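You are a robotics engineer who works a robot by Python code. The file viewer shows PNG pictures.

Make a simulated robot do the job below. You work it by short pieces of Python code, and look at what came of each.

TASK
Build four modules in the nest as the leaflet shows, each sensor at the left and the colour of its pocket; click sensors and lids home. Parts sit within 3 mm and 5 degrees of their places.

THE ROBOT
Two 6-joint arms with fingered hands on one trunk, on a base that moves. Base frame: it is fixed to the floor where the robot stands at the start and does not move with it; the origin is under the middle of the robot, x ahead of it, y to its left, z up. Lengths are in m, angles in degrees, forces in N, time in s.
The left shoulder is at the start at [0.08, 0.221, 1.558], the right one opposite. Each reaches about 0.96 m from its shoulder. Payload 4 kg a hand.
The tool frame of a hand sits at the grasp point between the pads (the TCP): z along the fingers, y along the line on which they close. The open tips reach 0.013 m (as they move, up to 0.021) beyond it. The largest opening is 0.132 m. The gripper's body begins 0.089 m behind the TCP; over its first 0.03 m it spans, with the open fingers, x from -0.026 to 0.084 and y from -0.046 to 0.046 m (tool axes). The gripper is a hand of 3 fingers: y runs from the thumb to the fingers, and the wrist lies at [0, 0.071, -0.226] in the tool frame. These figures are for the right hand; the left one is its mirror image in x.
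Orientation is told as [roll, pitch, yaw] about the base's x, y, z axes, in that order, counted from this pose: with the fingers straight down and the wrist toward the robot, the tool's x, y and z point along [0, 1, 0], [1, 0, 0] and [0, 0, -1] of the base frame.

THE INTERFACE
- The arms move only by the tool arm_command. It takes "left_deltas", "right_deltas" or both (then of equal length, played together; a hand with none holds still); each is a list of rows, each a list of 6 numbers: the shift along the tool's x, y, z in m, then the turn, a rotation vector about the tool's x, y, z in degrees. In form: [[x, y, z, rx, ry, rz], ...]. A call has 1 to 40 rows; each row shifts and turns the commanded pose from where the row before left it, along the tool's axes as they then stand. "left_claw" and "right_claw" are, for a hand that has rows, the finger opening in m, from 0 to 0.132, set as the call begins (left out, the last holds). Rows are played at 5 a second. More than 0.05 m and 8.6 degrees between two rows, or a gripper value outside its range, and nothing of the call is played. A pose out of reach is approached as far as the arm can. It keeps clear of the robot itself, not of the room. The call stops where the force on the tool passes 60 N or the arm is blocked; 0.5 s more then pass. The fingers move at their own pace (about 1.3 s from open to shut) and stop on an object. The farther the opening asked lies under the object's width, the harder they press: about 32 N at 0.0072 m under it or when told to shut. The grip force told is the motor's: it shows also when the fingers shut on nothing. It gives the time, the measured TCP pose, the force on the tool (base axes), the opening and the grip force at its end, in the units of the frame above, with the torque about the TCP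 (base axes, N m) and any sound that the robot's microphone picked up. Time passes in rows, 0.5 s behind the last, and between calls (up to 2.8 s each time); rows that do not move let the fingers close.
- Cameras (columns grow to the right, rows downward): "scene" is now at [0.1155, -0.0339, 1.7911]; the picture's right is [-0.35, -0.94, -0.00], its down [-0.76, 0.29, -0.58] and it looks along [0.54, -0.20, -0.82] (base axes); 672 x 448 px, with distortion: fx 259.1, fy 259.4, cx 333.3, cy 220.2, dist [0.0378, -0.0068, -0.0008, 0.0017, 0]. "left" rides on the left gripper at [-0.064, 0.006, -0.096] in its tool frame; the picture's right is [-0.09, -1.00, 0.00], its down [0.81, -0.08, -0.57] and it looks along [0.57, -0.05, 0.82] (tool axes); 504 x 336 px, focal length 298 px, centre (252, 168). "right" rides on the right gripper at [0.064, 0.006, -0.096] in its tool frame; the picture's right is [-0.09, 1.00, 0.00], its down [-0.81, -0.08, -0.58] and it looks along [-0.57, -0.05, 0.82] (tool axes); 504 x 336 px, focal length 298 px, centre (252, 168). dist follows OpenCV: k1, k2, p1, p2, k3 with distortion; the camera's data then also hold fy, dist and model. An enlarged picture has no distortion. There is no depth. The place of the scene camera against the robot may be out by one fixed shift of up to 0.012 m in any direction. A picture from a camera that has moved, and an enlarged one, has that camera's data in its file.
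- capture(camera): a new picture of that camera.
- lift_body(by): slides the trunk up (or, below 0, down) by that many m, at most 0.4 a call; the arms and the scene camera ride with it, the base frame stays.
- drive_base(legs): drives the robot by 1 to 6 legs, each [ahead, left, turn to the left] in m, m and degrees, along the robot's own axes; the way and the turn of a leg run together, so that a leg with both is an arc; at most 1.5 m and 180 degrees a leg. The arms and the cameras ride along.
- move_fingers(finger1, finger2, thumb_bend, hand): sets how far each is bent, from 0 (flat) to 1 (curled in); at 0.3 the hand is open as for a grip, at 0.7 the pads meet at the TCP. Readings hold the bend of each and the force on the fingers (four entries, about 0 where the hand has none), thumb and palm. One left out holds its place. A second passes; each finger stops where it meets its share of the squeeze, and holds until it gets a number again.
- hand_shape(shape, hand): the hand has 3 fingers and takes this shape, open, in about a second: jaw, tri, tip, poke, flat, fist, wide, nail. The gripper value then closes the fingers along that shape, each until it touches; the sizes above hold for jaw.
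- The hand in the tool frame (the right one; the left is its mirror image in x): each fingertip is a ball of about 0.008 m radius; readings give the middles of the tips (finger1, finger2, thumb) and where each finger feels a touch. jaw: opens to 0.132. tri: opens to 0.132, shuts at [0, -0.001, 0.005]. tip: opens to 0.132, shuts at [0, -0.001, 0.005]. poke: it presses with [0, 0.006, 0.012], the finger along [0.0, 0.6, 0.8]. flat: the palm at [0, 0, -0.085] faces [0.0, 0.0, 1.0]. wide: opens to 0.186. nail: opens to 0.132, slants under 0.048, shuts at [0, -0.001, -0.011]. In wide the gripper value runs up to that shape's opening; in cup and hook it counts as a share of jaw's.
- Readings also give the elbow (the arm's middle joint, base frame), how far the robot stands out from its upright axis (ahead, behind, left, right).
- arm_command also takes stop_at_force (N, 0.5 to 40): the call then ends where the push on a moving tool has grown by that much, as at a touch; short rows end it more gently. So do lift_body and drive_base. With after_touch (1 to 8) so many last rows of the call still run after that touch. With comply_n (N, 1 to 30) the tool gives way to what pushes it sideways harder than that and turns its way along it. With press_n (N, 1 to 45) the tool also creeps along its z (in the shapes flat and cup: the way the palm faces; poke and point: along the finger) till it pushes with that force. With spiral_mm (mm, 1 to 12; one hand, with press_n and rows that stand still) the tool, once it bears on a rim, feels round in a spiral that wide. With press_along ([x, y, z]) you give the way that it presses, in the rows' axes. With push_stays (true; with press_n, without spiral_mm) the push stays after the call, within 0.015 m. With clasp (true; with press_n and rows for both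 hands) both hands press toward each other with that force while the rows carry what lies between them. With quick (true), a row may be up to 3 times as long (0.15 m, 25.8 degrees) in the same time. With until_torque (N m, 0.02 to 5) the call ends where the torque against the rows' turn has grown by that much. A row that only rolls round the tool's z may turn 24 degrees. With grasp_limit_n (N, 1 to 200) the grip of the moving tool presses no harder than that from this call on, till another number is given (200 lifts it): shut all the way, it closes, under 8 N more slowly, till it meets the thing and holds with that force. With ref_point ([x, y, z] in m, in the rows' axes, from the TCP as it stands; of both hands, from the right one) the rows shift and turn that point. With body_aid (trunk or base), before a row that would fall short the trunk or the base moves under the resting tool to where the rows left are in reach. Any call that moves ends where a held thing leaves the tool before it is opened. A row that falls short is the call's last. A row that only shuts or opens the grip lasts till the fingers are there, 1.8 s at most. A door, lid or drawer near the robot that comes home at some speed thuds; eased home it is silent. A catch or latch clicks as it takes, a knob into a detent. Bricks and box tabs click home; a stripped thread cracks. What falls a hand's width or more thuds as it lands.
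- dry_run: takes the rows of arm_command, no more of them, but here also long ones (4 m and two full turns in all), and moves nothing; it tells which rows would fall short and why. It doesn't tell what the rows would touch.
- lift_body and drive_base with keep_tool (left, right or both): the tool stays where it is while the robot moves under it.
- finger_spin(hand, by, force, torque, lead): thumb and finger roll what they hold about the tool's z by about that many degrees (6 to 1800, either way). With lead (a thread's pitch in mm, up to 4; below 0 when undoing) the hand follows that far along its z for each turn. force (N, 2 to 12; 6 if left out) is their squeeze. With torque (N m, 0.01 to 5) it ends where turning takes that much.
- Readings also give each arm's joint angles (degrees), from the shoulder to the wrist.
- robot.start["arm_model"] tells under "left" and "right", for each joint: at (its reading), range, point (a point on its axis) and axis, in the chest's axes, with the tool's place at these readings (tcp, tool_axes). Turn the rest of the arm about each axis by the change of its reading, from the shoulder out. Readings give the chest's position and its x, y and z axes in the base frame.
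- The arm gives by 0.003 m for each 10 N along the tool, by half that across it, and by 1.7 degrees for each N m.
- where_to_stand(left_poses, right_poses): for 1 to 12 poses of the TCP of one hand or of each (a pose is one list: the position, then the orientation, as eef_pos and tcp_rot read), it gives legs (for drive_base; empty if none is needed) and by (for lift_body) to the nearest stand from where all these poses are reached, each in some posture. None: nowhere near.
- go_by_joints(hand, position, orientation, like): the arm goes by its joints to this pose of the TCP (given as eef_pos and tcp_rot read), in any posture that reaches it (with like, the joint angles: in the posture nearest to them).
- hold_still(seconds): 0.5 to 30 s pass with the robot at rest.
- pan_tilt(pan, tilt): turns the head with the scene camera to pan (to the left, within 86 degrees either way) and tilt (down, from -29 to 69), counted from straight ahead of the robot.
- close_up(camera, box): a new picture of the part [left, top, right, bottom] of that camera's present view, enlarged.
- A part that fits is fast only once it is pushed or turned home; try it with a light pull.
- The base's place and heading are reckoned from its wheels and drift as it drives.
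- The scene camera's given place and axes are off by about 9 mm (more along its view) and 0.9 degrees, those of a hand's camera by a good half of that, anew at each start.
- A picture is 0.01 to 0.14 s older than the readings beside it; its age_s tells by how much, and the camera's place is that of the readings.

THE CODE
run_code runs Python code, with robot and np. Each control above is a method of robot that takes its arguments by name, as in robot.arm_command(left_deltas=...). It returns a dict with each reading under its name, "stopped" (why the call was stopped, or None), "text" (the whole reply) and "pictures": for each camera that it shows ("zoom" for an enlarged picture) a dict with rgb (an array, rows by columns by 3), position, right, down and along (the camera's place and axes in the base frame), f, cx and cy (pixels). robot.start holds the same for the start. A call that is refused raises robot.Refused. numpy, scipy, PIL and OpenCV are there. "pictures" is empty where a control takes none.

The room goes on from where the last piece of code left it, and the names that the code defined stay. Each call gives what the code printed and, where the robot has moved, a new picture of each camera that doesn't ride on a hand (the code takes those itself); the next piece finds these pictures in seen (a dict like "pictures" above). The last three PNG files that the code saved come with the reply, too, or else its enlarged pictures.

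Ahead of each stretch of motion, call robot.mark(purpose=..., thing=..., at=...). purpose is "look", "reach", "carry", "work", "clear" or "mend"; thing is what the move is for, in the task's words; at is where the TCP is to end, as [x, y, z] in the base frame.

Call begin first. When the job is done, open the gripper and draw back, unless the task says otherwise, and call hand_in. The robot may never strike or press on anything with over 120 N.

Request:
begin()

```text
The code runs in /workdir/runs/start0.
time_s: 0.0
left_eef_pos: [0.5639, -0.0659, 0.9872]
left_tcp_rot: [0.1, 0.1, 0.0]
left_force: [-0.1, 0.0, -0.2]
left_moment: [-0.02, 0.02, 0.01]
left_opening: 0.1319
left_finger_force: 0.0
left_shape: jaw
left_bend: [0.3, 0.3, 0.3]
left_finger forces: [0.0, 0.0, 0.0, 0.0, 0.0, 0.0]
left_fingertips: [[-0.0117, 0.0735, 0.0049], [0.0122, 0.0742, 0.0049], [-0.0002, -0.0753, 0.0032]]
left_joint angles: [-27.4, 45.8, 0.0, 31.7, 18.7, -113.0, 29.2]
left_elbow: [0.3434, 0.0831, 1.3233]
right_eef_pos: [0.229, -0.6197, 0.9408]
right_tcp_rot: [0.0, 0.1, -0.1]
right_force: [-0.1, 0.0, 0.6]
right_moment: [0.01, -0.01, 0.02]
right_opening: 0.1319
right_finger_force: 0.1
right_shape: jaw
right_bend: [0.3, 0.3, 0.3]
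right_finger forces: [0.1, 0.0, 0.0, 0.0, 0.0, 0.0]
right_fingertips: [[0.0116, 0.0742, 0.0053], [-0.0115, 0.074, 0.0049], [-0.0002, -0.0752, 0.0038]]
right_joint angles: [61.3, 11.1, 0.0, 80.4, -36.6, -109.1, -68.2]
right_elbow: [0.1365, -0.3202, 1.1991]
trunk travel left (down, up): [-0.811, 0.029]
robot x, y, heading: [0.0027, 0.0, -0.1]
stands out: [0.7, 0.29, 0.315, 0.67]
chest position: [0.0038, -0.0025, 1.5585]
chest axes: [[1.0, 0.0, -0.0024], [0.0, 1.0, 0.0017], [0.0024, -0.0017, 1.0]]
head pan, tilt: [-20.8, 54.6]
at 0 s; pictures: scene
```

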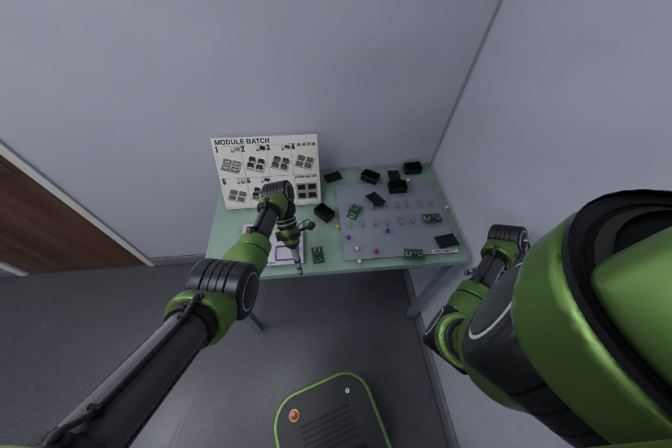

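```python
from PIL import Image
import cv2, json
print(robot.start.keys())
print(robot.start['arm_model'])
def save(p,name,scale=1):
    im=Image.fromarray(np.asarray(p['rgb']).astype(np.uint8))
    if scale!=1: im=im.resize((int(im.width*scale),int(im.height*scale)),Image.LANCZOS)
    im.save(name)
r=robot.close_up(camera='scene',box=[200,120,340,215]); z1=r['pictures']['zoom']; save(z1,'a.png')
print({k:v for k,v in z1.items() if k!='rgb'}, z1['rgb'].shape)
r=robot.close_up(camera='scene',box=[300,150,480,275]); z2=r['pictures']['zoom']; save(z2,'b.png')
r=robot.close_up(camera='scene',box=[215,195,345,285]); z3=r['pictures']['zoom']; save(z3,'c.png')
print({k:v for k,v in robot.start['pictures']['scene'].items() if k!='rgb'})
```

```text
dict_keys(['stopped', 'text', 'time_s', 'left_eef_pos', 'left_tcp_rot', 'left_force', 'left_moment', 'left_opening', 'left_finger_force', 'left_shape', 'left_bend', 'left_finger forces', 'left_fingertips', 'left_joint angles', 'left_elbow', 'right_eef_pos', 'right_tcp_rot', 'right_force', 'right_moment', 'right_opening', 'right_finger_force', 'right_shape', 'right_bend', 'right_finger forces', 'right_fingertips', 'right_joint angles', 'right_elbow', 'trunk travel left (down, up)', 'robot x, y, heading', 'stands out', 'chest position', 'chest axes', 'head pan, tilt', 'pictures', 'arm_model'])
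{'left': {'at': [-27.41, 45.82, 0.0, 31.73, 18.73, -113.02, 29.21], 'range': [[-107.0, 107.0], [-66.0, 124.0], [0.0, 0.0], [2.0, 147.0], [-164.0, 164.0], [-115.0, 115.0], [-172.0, 172.0]], 'point': [[0.076, 0.2237, 0.1035], [0.0763, 0.2235, -0.0001], [0.1481, 0.1862, -0.0782], [0.3391, 0.0871, -0.2333], [0.4268, 0.0416, -0.2937], [0.6285, -0.0631, -0.3431], [0.5837, -0.0632, -0.3969]], 'axis': [[-0.0024, 0.0017, 1.0], [-0.4604, -0.8877, 0.0004], [0.0, 0.0, 0.0], [-0.4604, -0.8877, 0.0004], [-0.8674, 0.45, 0.2126], [-0.3753, -0.872, 0.3142], [0.6399, 0.0014, 0.7685]], 'slides': [False, False, False, False, False, False, False], 'tcp': [0.5587, -0.0635, -0.569], 'tool_axes': [[0.0004, 1.0, -0.0022], [1.0, -0.0004, 0.0038], [0.0038, -0.0022, -1.0]]}, 'right': {'at': [61.33, 11.12, 0.0, 80.39, -36.59, -109.11, -68.16], 'range': [[-107.0, 107.0], [-66.0, 124.0], [0.0, 0.0], [2.0, 147.0], [-164.0, 164.0], [-115.0, 115.0], [-172.0, 172.0]], 'point': [[0.076, -0.218, 0.1043], [0.0763, -0.2181, 0.0007], [0.087, -0.2374, -0.1096], [0.1297, -0.3149, -0.3596], [0.1827, -0.4118, -0.3944], [0.2943, -0.6158, -0.3877], [0.2495, -0.6159, -0.4415]], 'axis': [[0.0024, -0.0017, -1.0], [-0.8774, -0.4797, -0.0013], [0.0, 0.0, 0.0], [-0.8774, -0.4797, -0.0013], [0.4795, -0.8771, 0.0289], [-0.7134, -0.3704, 0.5949], [-0.6399, -0.0019, -0.7685]], 'slides': [False, False, False, False, False, False, False], 'tcp': [0.2244, -0.6163, -0.6136], 'tool_axes': [[0.0, 1.0, -0.0026], [1.0, 0.0, 0.0038], [0.0038, -0.0026, -1.0]]}}
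{'position': array([ 0.1155, -0.0339,  1.7911]), 'right': array([-3.547e-01, -9.350e-01, -8.000e-04]), 'down': array([-0.7631,  0.2899, -0.5776]), 'along': array([ 0.5403, -0.2043, -0.8163]), 'f': 1230.8, 'cx': 634.3, 'cy': 472.3, 'age_s': 0.03} (448, 672, 3)
{'position': array([ 0.1155, -0.0339,  1.7911]), 'right': array([-3.547e-01, -9.350e-01, -8.000e-04]), 'down': array([-0.7631,  0.2899, -0.5776]), 'along': array([ 0.5403, -0.2043, -0.8163]), 'f': 259.1, 'cx': 333.3, 'cy': 220.2, 'fy': 259.4, 'dist': array([ 0.0378, -0.0068, -0.0008,  0.0017,  0.    ]), 'model': 'radial', 'age_s': 0.03}
at 0 s; pictures: a.png, b.png, c.png
```

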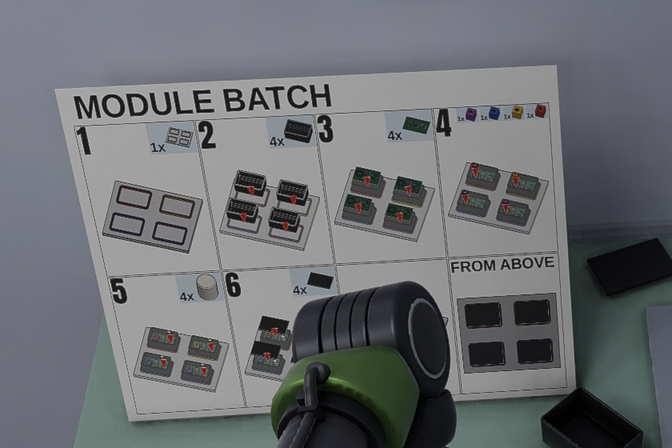

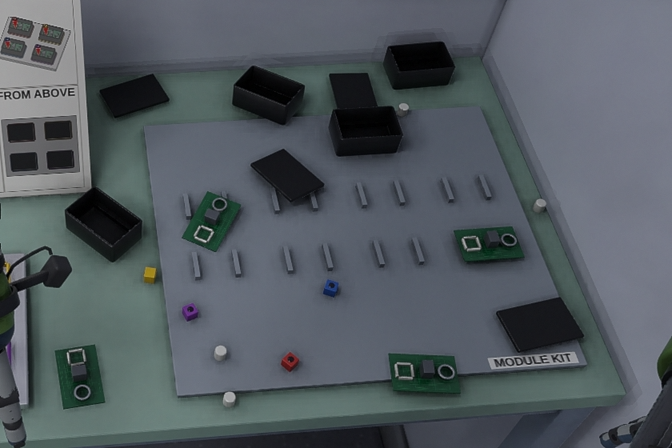

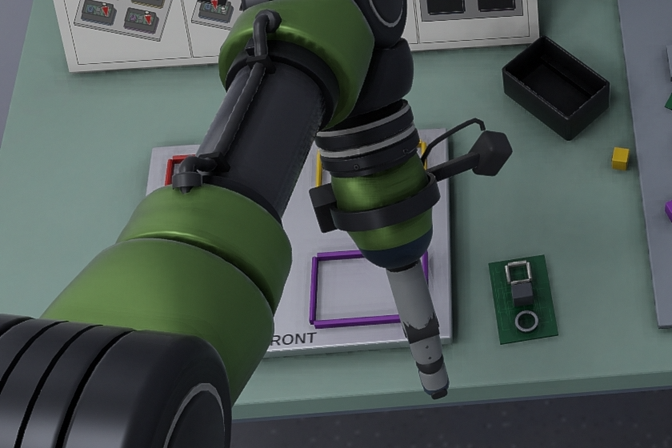

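```python
r=robot.close_up(camera='scene',box=[210,138,280,185]); save(r['pictures']['zoom'],'a.png',1.5)
r=robot.close_up(camera='scene',box=[262,135,322,175]); save(r['pictures']['zoom'],'b.png',1.5)
r=robot.close_up(camera='scene',box=[215,172,275,212]); save(r['pictures']['zoom'],'c.png',1.5)
```

```text
at 0 s; pictures: a.png, b.png, c.png
```

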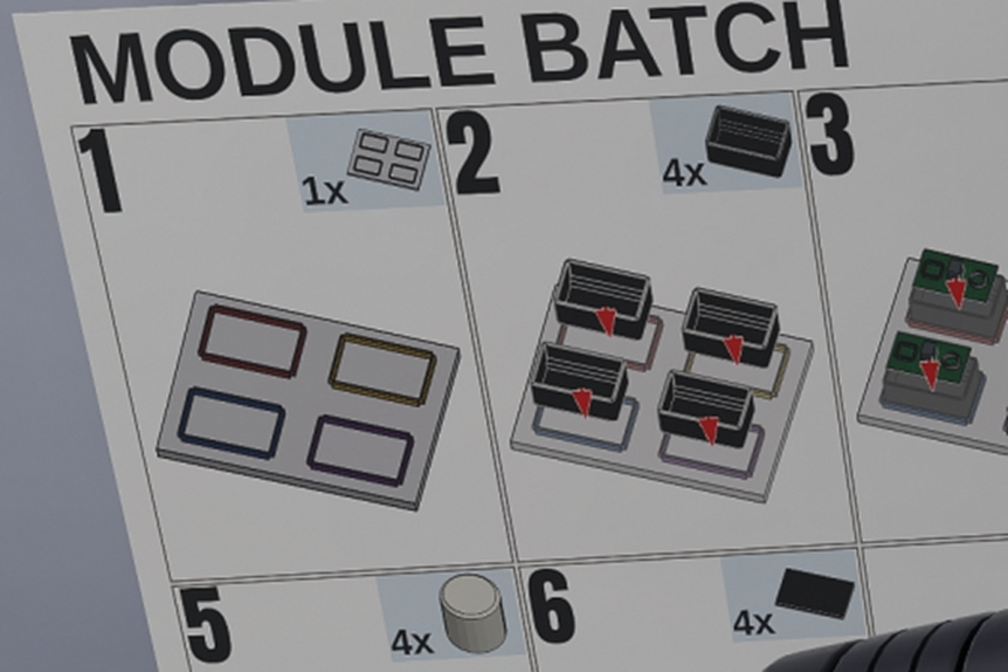

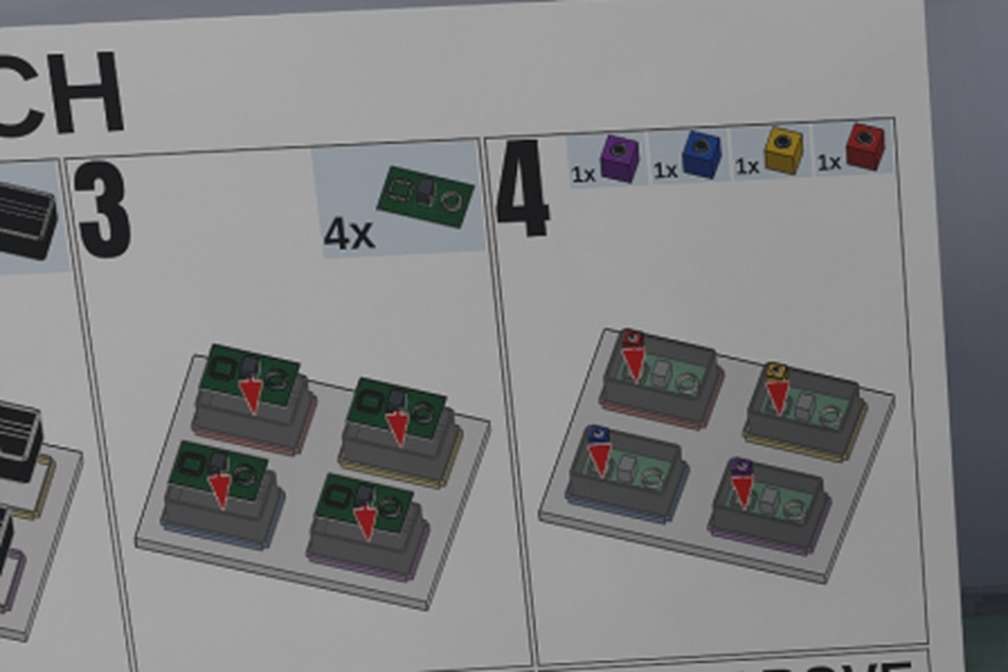

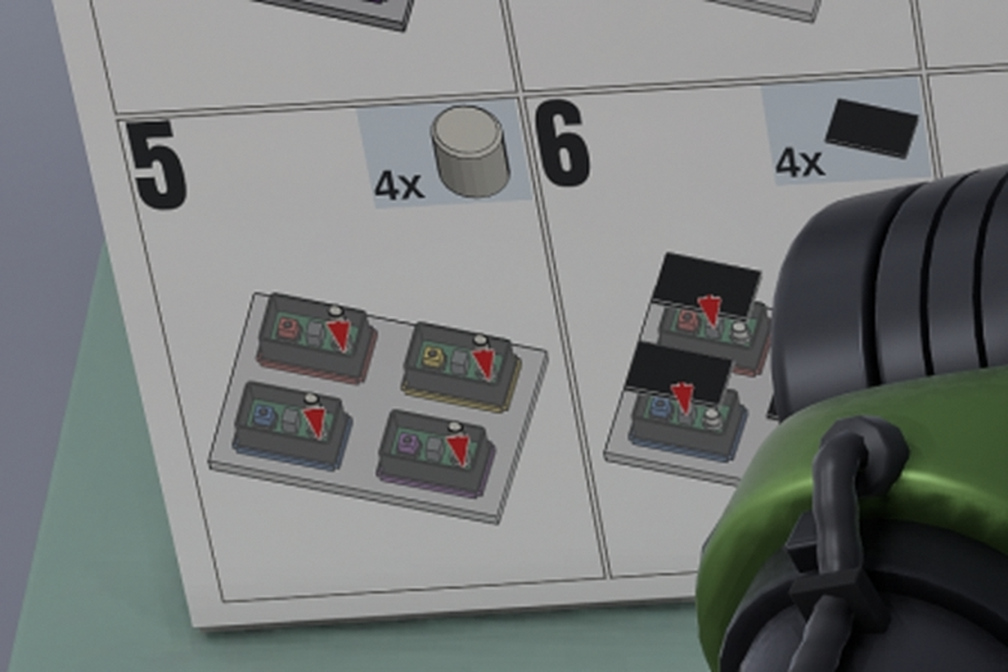

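```python
r=robot.capture(camera='left'); pl=r['pictures']['left']; save(pl,'a.png',2)
print({k:v for k,v in pl.items() if k!='rgb'})
r=robot.capture(camera='right'); pr=r['pictures']['right']; save(pr,'b.png',2)
print({k:v for k,v in pr.items() if k!='rgb'})
print(r['text'])
```

```text
{'position': array([ 0.5684, -0.1294,  1.0804]), 'right': array([-0.9958, -0.0914,  0.0025]), 'down': array([-0.0732,  0.8138,  0.5766]), 'along': array([-0.0548,  0.574 , -0.817 ]), 'f': 298.2, 'cx': 252.0, 'cy': 168.0, 'age_s': 0.041}
{'position': array([ 0.236 , -0.5556,  1.0392]), 'right': array([ 0.9956, -0.0933, -0.002 ]), 'down': array([-0.0752, -0.8152,  0.5744]), 'along': array([-0.0553, -0.5717, -0.8186]), 'f': 298.2, 'cx': 252.0, 'cy': 168.0, 'age_s': 0.039}
taken
at 0 s; pictures: a.png, b.png
```

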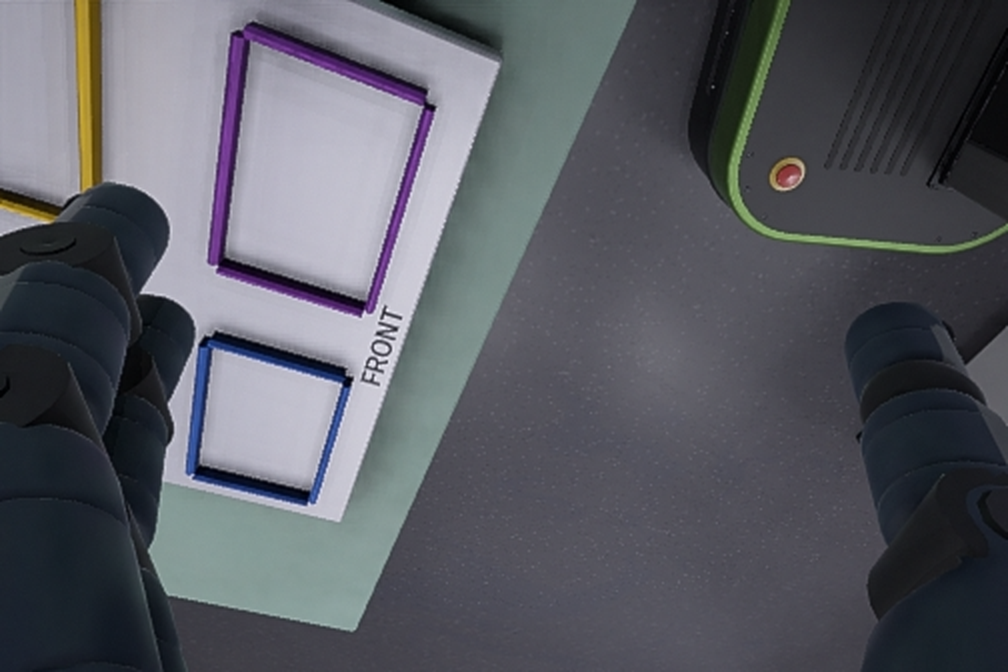

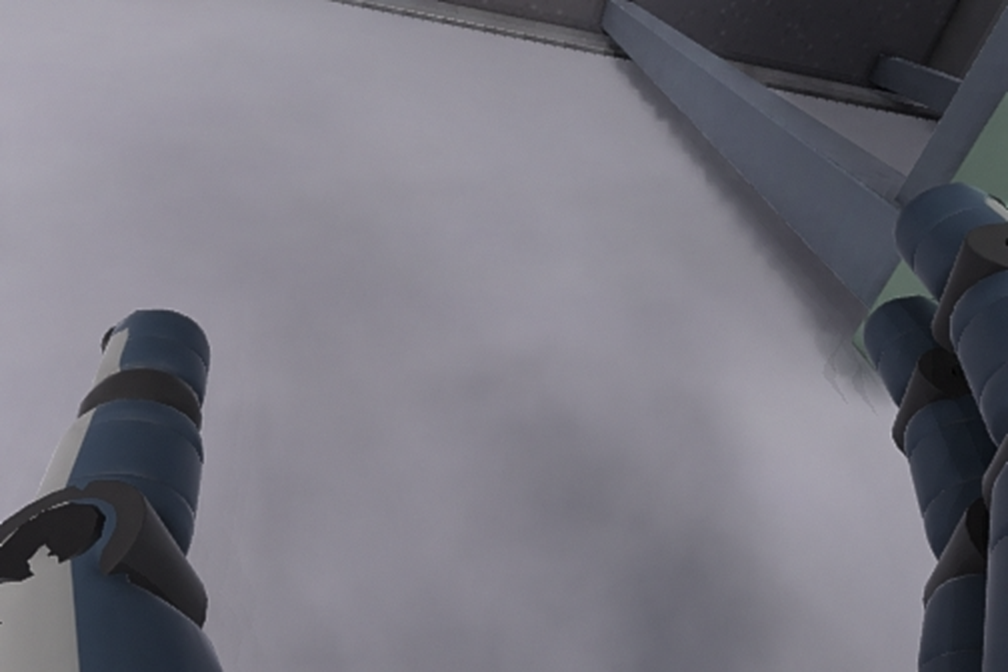

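```python
from scipy.spatial.transform import Rotation as Rot
def ray(p,u,v):
    if 'dist' in p and np.any(np.asarray(p['dist'])!=0):
        K=np.array([[p['f'],0,p['cx']],[0,p.get('fy',p['f']),p['cy']],[0,0,1]])
        xy=cv2.undistortPoints(np.array([[[u,v]]],float),K,np.asarray(p['dist'],float))[0,0]
        x,y=xy
    else:
        x=(u-p['cx'])/p['f']; y=(v-p['cy'])/p.get('fy',p['f'])
    d=np.asarray(p['right'])*x+np.asarray(p['down'])*y+np.asarray(p['along'])
    return np.asarray(p['position'],float),d/np.linalg.norm(d)
def onz(p,u,v,z):
    o,d=ray(p,u,v); return o+d*(z-o[2])/d[2]
def proj(p,X):
    X=np.atleast_2d(np.asarray(X,float))-np.asarray(p['position'])
    c=np.stack([X@np.asarray(p['right']),X@np.asarray(p['down']),X@np.asarray(p['along'])],1)
    if 'dist' in p and np.any(np.asarray(p['dist'])!=0):
        K=np.array([[p['f'],0,p['cx']],[0,p.get('fy',p['f']),p['cy']],[0,0,1]])
        uv,_=cv2.projectPoints(c,np.zeros(3),np.zeros(3),K,np.asarray(p['dist'],float)); return uv[:,0,:]
    return np.stack([p['cx']+p['f']*c[:,0]/c[:,2],p['cy']+p.get('fy',p['f'])*c[:,1]/c[:,2]],1)
def tri(rays):
    A=np.zeros((3,3));b=np.zeros(3)
    for o,d in rays:
        M=np.eye(3)-np.outer(d,d);A+=M;b+=M@o
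    X=np.linalg.solve(A,b)
    return X,[np.linalg.norm(np.cross(X-o,d)) for o,d in rays]
def zoom(cam,box):
    return robot.close_up(camera=cam,box=list(box))['pictures']['zoom']
np.set_printoptions(precision=4,suppress=True,linewidth=150)
S0={}
S0['A']=zoom('scene',[305,160,395,220]); save(S0['A'],'a.png',2)
S0['B']=zoom('scene',[370,155,460,215]); save(S0['B'],'b.png',2)
S0['C']=zoom('scene',[305,210,395,270]); save(S0['C'],'c.png',2)
S0['D']=zoom('scene',[385,205,475,265]);
S0['N']=zoom('scene',[240,212,330,272]);
for k in S0: print(k,S0[k]['f'],S0[k]['cx'],S0[k]['cy'],S0[k]['rgb'].shape)
```

```text
A 1938.5 211.5 449.0 (448, 672, 3)
B 1944.6 -271.5 486.4 (448, 672, 3)
C 1939.4 211.7 76.1 (448, 672, 3)
D 1941.9 -381.5 113.4 (448, 672, 3)
N 1939.4 696.3 61.1 (448, 672, 3)
at 0 s; pictures: a.png, b.png, c.png
```

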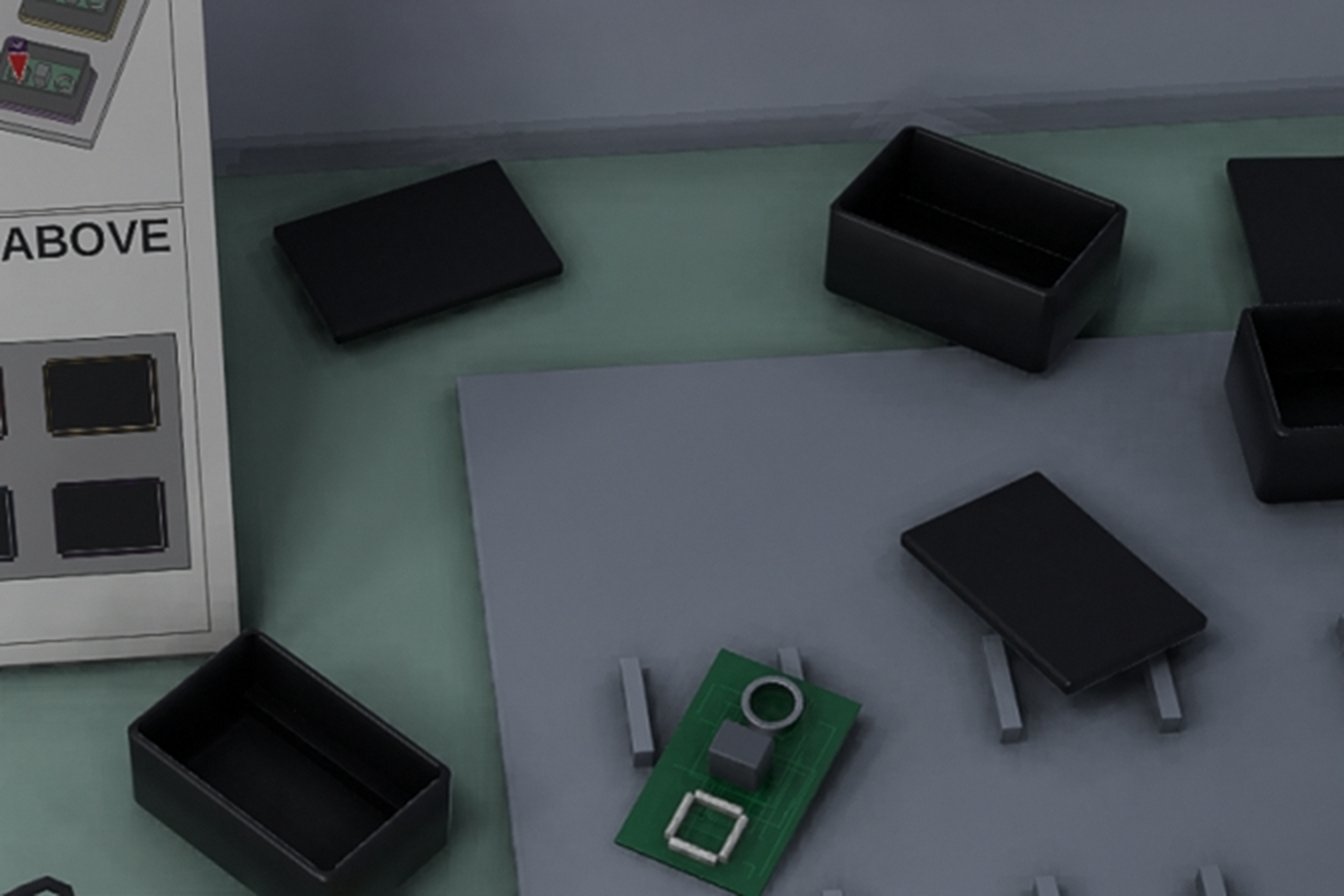

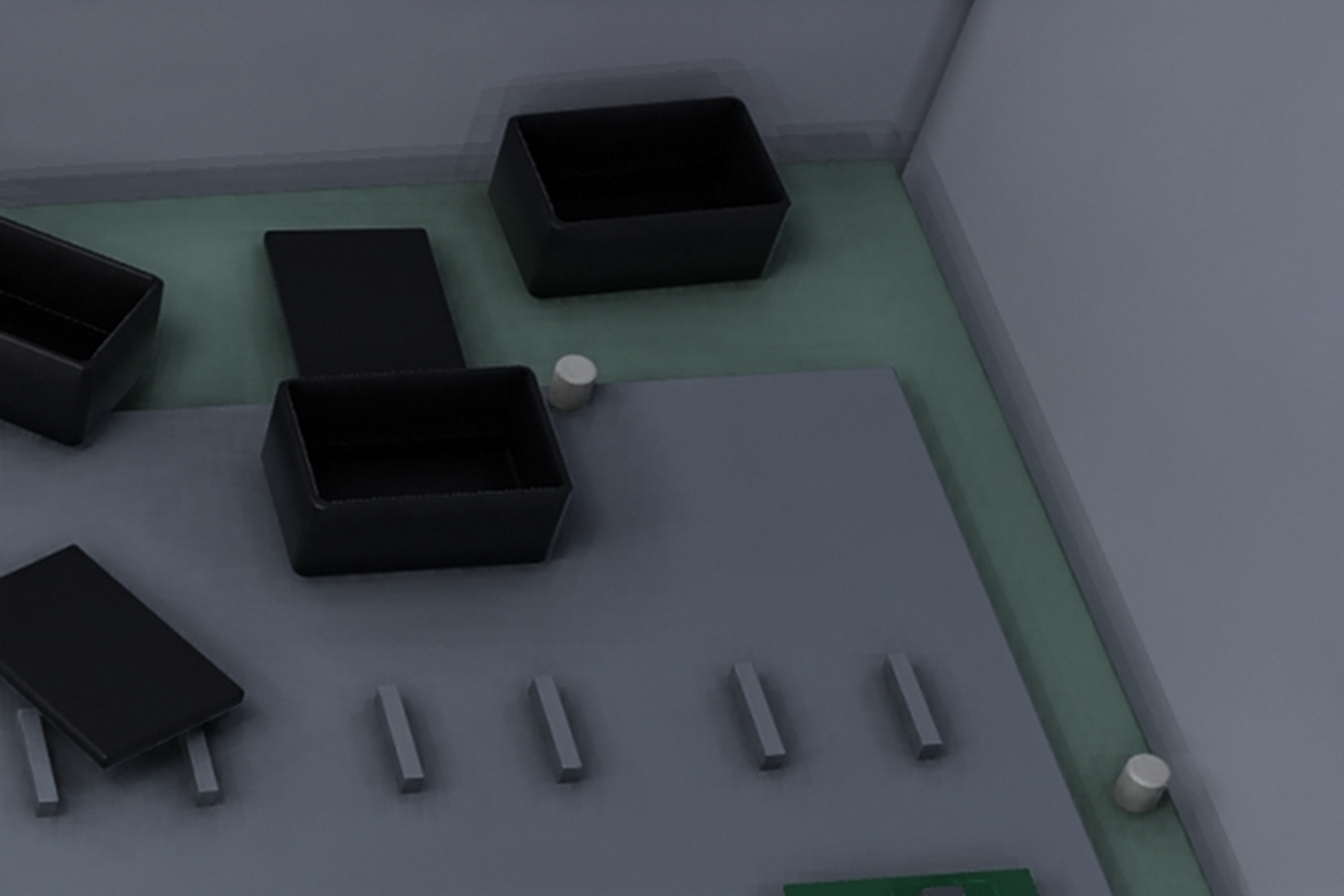

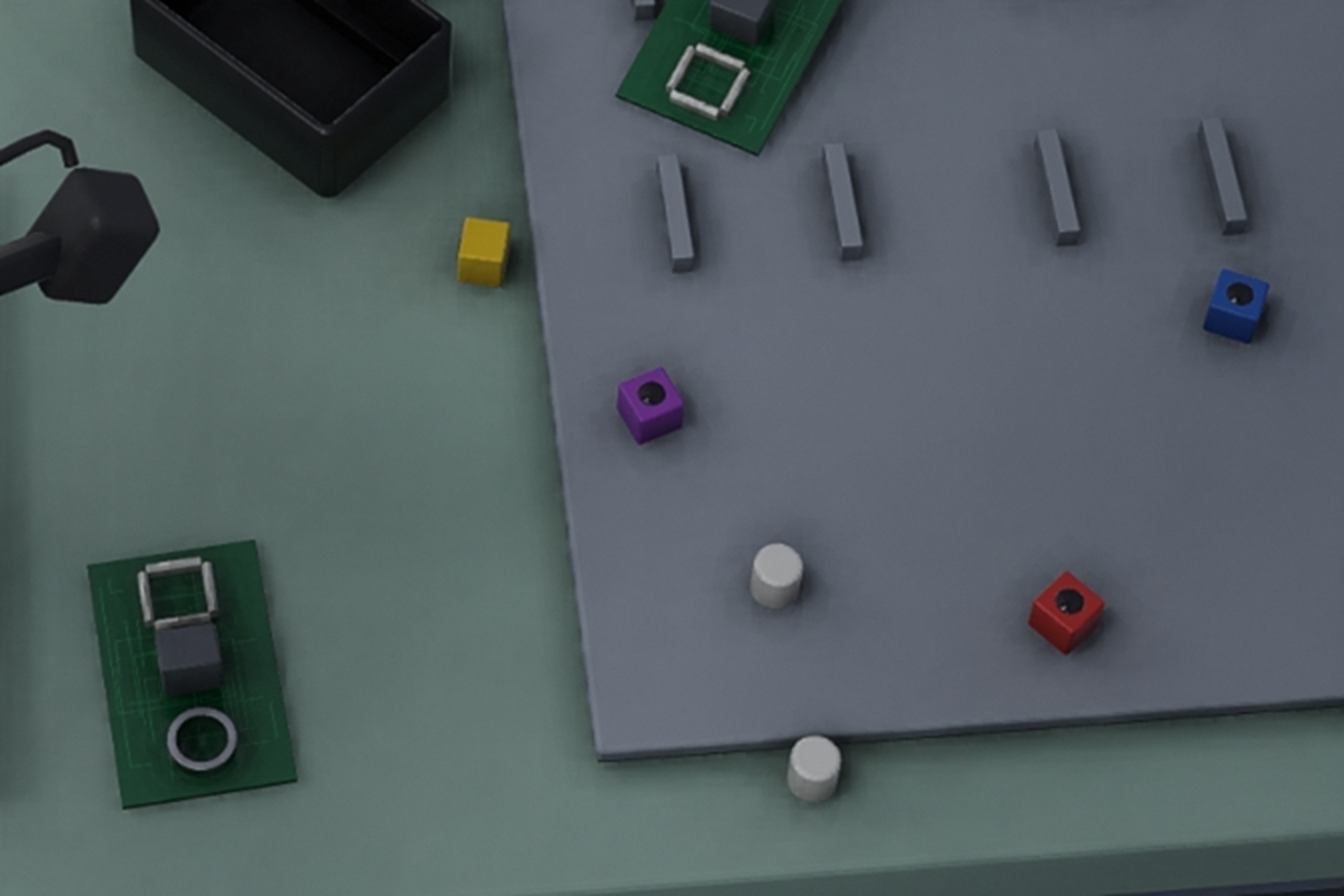

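```python
save(S0['D'],'a.png',2); save(S0['N'],'b.png',2)
S0['Y']=zoom('scene',[328,219,352,235]); save(S0['Y'],'c.png',1.5)
```

```text
at 0 s; pictures: a.png, b.png, c.png
```

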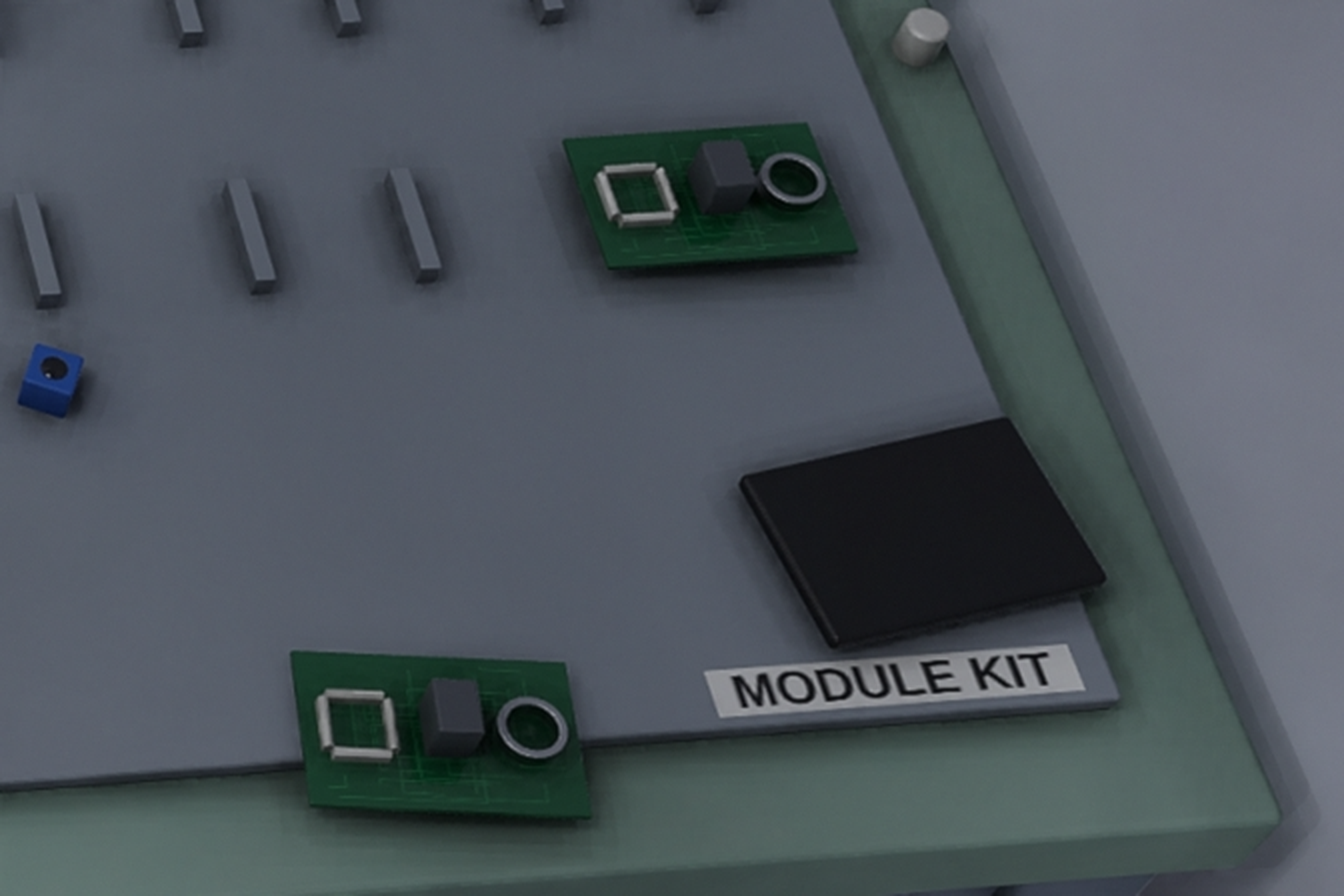

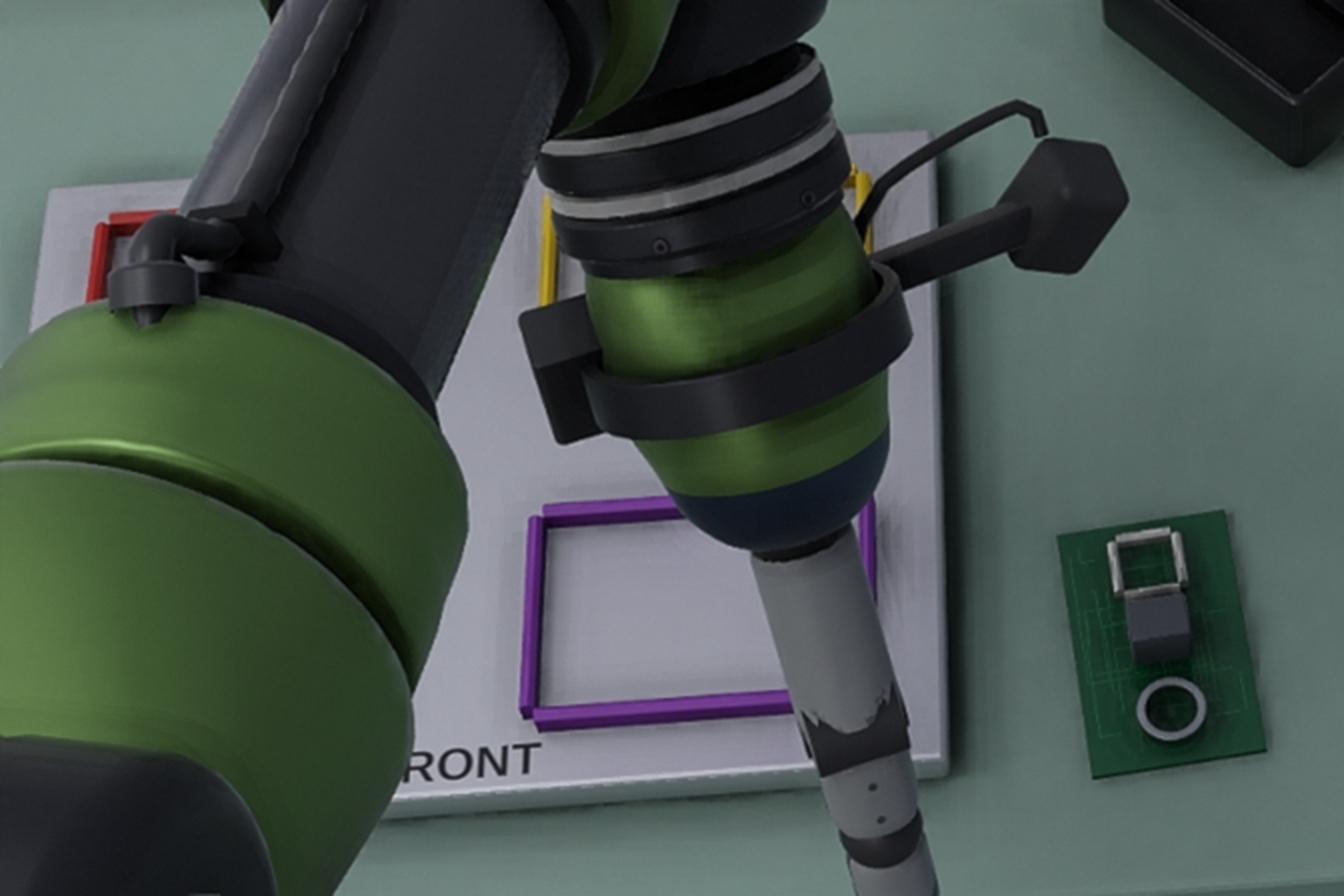

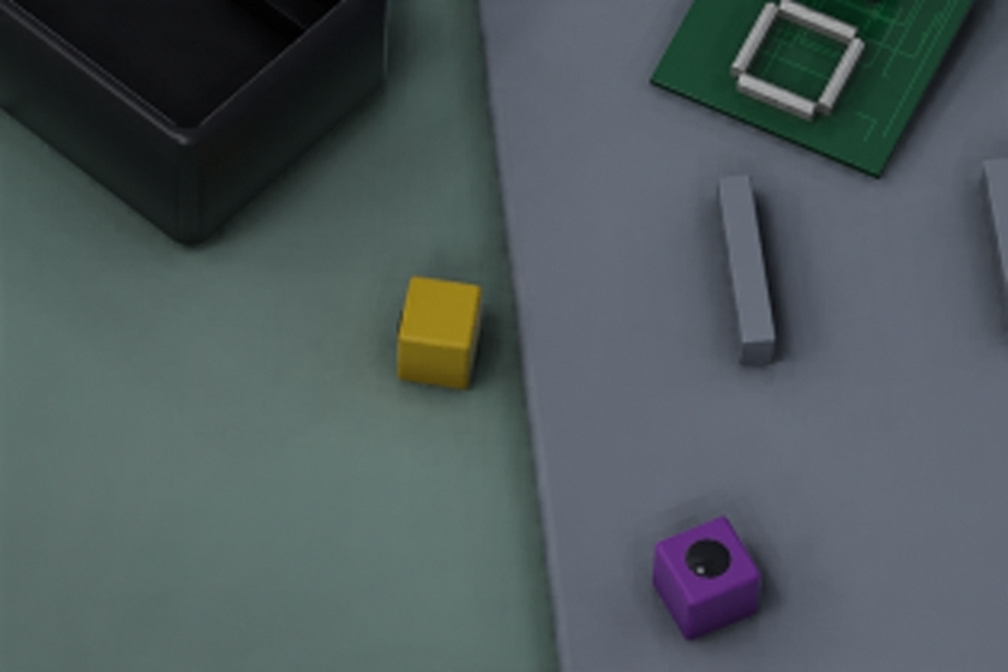

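```python
N=S0['N']
for a,b in [((501,60),(946,757)),((368,311),(530,714)),((214,264),(537,512))]:
    print(tri([ray(pl,a[0]/2,a[1]/2),ray(N,b[0]/2,b[1]/2)]))
L0=zoom('left',[60,0,300,160]); save(L0,'a.png',2)
L1=zoom('left',[40,140,280,300]); save(L1,'b.png',2)
print(L0['rgb'].shape,L0['f'])
```

```text
(array([ 0.5678, -0.088 ,  0.8826]), [np.float64(0.00568524539350574), np.float64(0.005685245393505825)])
(array([0.6168, 0.0113, 0.8768]), [np.float64(0.006865094295666596), np.float64(0.0068650942956665914)])
(array([ 0.6796, -0.0025,  0.8691]), [np.float64(0.006370359182354105), np.float64(0.006370359182354256)])
(336, 504, 3) 626.2
at 0 s; pictures: a.png, b.png
```

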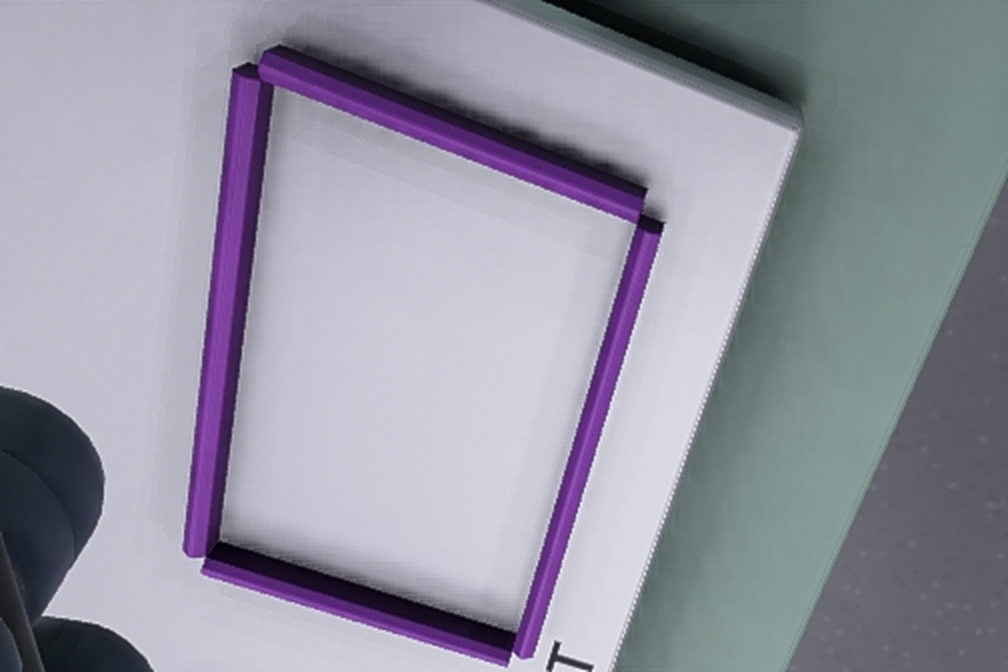

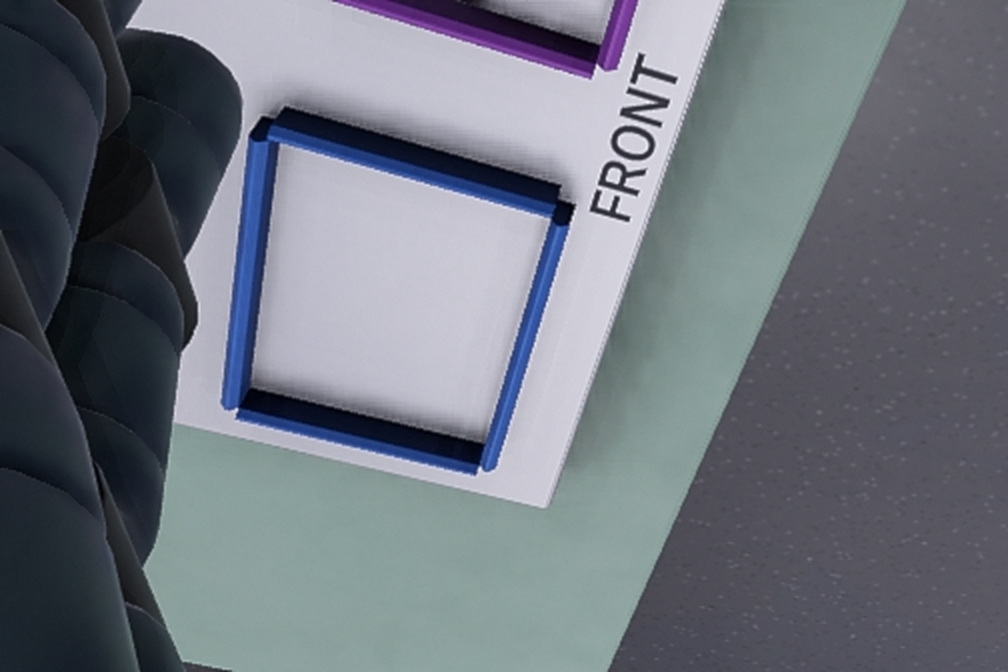

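```python
def P(k,u,v,z,s=2): return onz(S0[k],u/s,v/s,z)
zt=0.862
sc=robot.start['pictures']['scene']
print('table',[onz(sc,*q,zt) for q in [(203,270),(471,261),(431,165),(222,175)]])
print('tablecorner FR',P('D',1278,818,zt),'BR',P('B',897,162,zt),'back edge',P('A',220,178,zt),P('A',1300,120,zt))
print('mat',P('A',457,378,zt+.003),P('B',893,368,zt+.003),P('D',1118,702,zt+.003),P('C',598,755,zt+.003))
def quad(name,k,pts,z):
    Q=np.array([P(k,*q,z) for q in pts]); c=Q.mean(0)
    e=[Q[(i+1)%4]-Q[i] for i in range(4)]
    print(name,c,[round(np.linalg.norm(x)*1000,1) for x in e],[round(np.degrees(np.arctan2(x[1],x[0])),1) for x in e])
quad('H1','A',[(128,727),(250,628),(452,770),(328,878)],zt+.035)
quad('H2','A',[(830,205),(908,125),(1128,207),(1050,293)],zt+.035)
quad('H3','B',[(280,380),(530,366),(573,490),(318,506)],zt+.038)
quad('H4','B',[(510,117),(740,96),(791,204),(555,228)],zt+.035)
quad('L1','A',[(273,230),(495,160),(563,267),(337,338)],zt+.008)
quad('L2','A',[(900,538),(1038,471),(1208,622),(1068,688)],zt+.015)
quad('L4','D',[(738,480),(1008,417),(1106,575),(835,641)],zt+.011)
quad('B1','C',[(87,566),(255,540),(297,780),(123,806)],zt+.002)
quad('B3','D',[(563,139),(807,123),(857,252),(609,268)],zt+.012)
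quad('B4','D',[(290,651),(565,662),(591,817),(310,805)],zt+.005)
for n,k,u,v in [('yel','C',486,238),('pur','C',651,393),('blue','C',1239,294),('red','C',1069,601),('c1','C',777,565),('c2','C',815,759),('c3','B',575,369),('c4','B',1147,771)]:
    print(n,P(k,u,v,zt+.018))
print('nest',P('N',50,190,zt+.012),P('N',930,131,zt+.012),P('N',946,757,zt+.012))
for q in [(501,60),(340,520),(355,630),(636,0)]: print(onz(pl,q[0]/2,q[1]/2,zt+.012),onz(pl,q[0]/2,q[1]/2,zt))
print('leaflet',onz(z1,130,421,zt),onz(z1,575,392,zt))
```

```text
table [array([0.6893, 0.2849, 0.862 ]), array([ 0.3568, -0.6996,  0.862 ]), array([ 0.876, -0.856,  0.862]), array([1.1844, 0.1541, 0.862 ])]
tablecorner FR [ 0.3597 -0.703   0.862 ] BR [ 0.8736 -0.8492  0.862 ] back edge [ 1.0336 -0.308   0.862 ] [ 0.9287 -0.6625  0.862 ]
mat [ 0.9171 -0.349   0.865 ] [ 0.7883 -0.7916  0.865 ] [ 0.4027 -0.6827  0.865 ] [ 0.5302 -0.2397  0.865 ]
H1 [ 0.7706 -0.24    0.897 ] [np.float64(50.8), np.float64(79.9), np.float64(52.2), np.float64(80.2)] [np.float64(-63.7), np.float64(-152.3), np.float64(116.6), np.float64(26.7)]
H2 [ 0.8995 -0.5226  0.897 ] [np.float64(46.2), np.float64(78.2), np.float64(47.9), np.float64(78.1)] [np.float64(-57.9), np.float64(-139.7), np.float64(122.3), np.float64(39.0)]
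H3 [ 0.79   -0.6112  0.9   ] [np.float64(79.8), np.float64(52.8), np.float64(79.5), np.float64(53.3)] [np.float64(-106.5), np.float64(164.5), np.float64(73.9), np.float64(-15.2)]
H4 [ 0.8747 -0.7423  0.897 ] [np.float64(79.3), np.float64(52.0), np.float64(79.8), np.float64(52.9)] [np.float64(-103.4), np.float64(166.8), np.float64(77.2), np.float64(-13.8)]
L1 [ 0.9717 -0.356   0.87  ] [np.float64(80.9), np.float64(54.4), np.float64(80.5), np.float64(53.5)] [np.float64(-86.9), np.float64(-177.1), np.float64(92.5), np.float64(3.3)]
L2 [ 0.7642 -0.4858  0.877 ] [np.float64(52.9), np.float64(76.5), np.float64(51.8), np.float64(75.0)] [np.float64(-79.5), np.float64(-163.7), np.float64(98.8), np.float64(17.3)]
L4 [ 0.4645 -0.6602  0.873 ] [np.float64(82.7), np.float64(52.6), np.float64(81.2), np.float64(52.9)] [np.float64(-96.4), np.float64(173.8), np.float64(83.8), np.float64(-4.5)]
B1 [ 0.5924 -0.1474  0.864 ] [np.float64(46.3), np.float64(73.3), np.float64(46.0), np.float64(72.7)] [np.float64(-100.7), np.float64(169.3), np.float64(78.6), np.float64(-10.5)]
B3 [ 0.5811 -0.6677  0.874 ] [np.float64(73.3), np.float64(46.5), np.float64(72.7), np.float64(46.3)] [np.float64(-106.2), np.float64(163.6), np.float64(73.6), np.float64(-15.7)]
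B4 [ 0.4586 -0.5063  0.867 ] [np.float64(73.8), np.float64(46.3), np.float64(73.4), np.float64(46.2)] [np.float64(-113.4), np.float64(156.4), np.float64(66.5), np.float64(-23.2)]
yel [ 0.6844 -0.2679  0.88  ]
pur [ 0.6202 -0.2917  0.88  ]
blue [ 0.5917 -0.4585  0.88  ]
red [ 0.5209 -0.3706  0.88  ]
c1 [ 0.5584 -0.3024  0.88  ]
c2 [ 0.5025 -0.2885  0.88  ]
c3 [ 0.8134 -0.6833  0.88  ]
c4 [ 0.6086 -0.7585  0.88  ]
nest [0.8368 0.1042 0.874 ] [ 0.7671 -0.1373  0.874 ] [ 0.5749 -0.0834  0.874 ]
[ 0.5654 -0.0917  0.874 ] [ 0.5652 -0.0895  0.862 ]
[0.6318 0.1449 0.874 ] [0.6355 0.1608 0.862 ]
[0.6295 0.2568 0.874 ] [0.6331 0.2792 0.862 ]
[ 0.5261 -0.1122  0.874 ] [ 0.5236 -0.1112  0.862 ]
leaflet [0.9572 0.1617 0.862 ] [ 0.8401 -0.2465  0.862 ]
at 0 s; pictures: none, as the robot has not moved
```

```python
S0['W']=zoom('scene',[330,260,600,440]); save(S0['W'],'a.png',2)
S0['W2']=zoom('scene',[60,200,330,380]); save(S0['W2'],'b.png',2)
S0['W3']=zoom('scene',[380,0,620,160]); save(S0['W3'],'c.png',2)
```

```text
at 0 s; pictures: a.png, b.png, c.png
```

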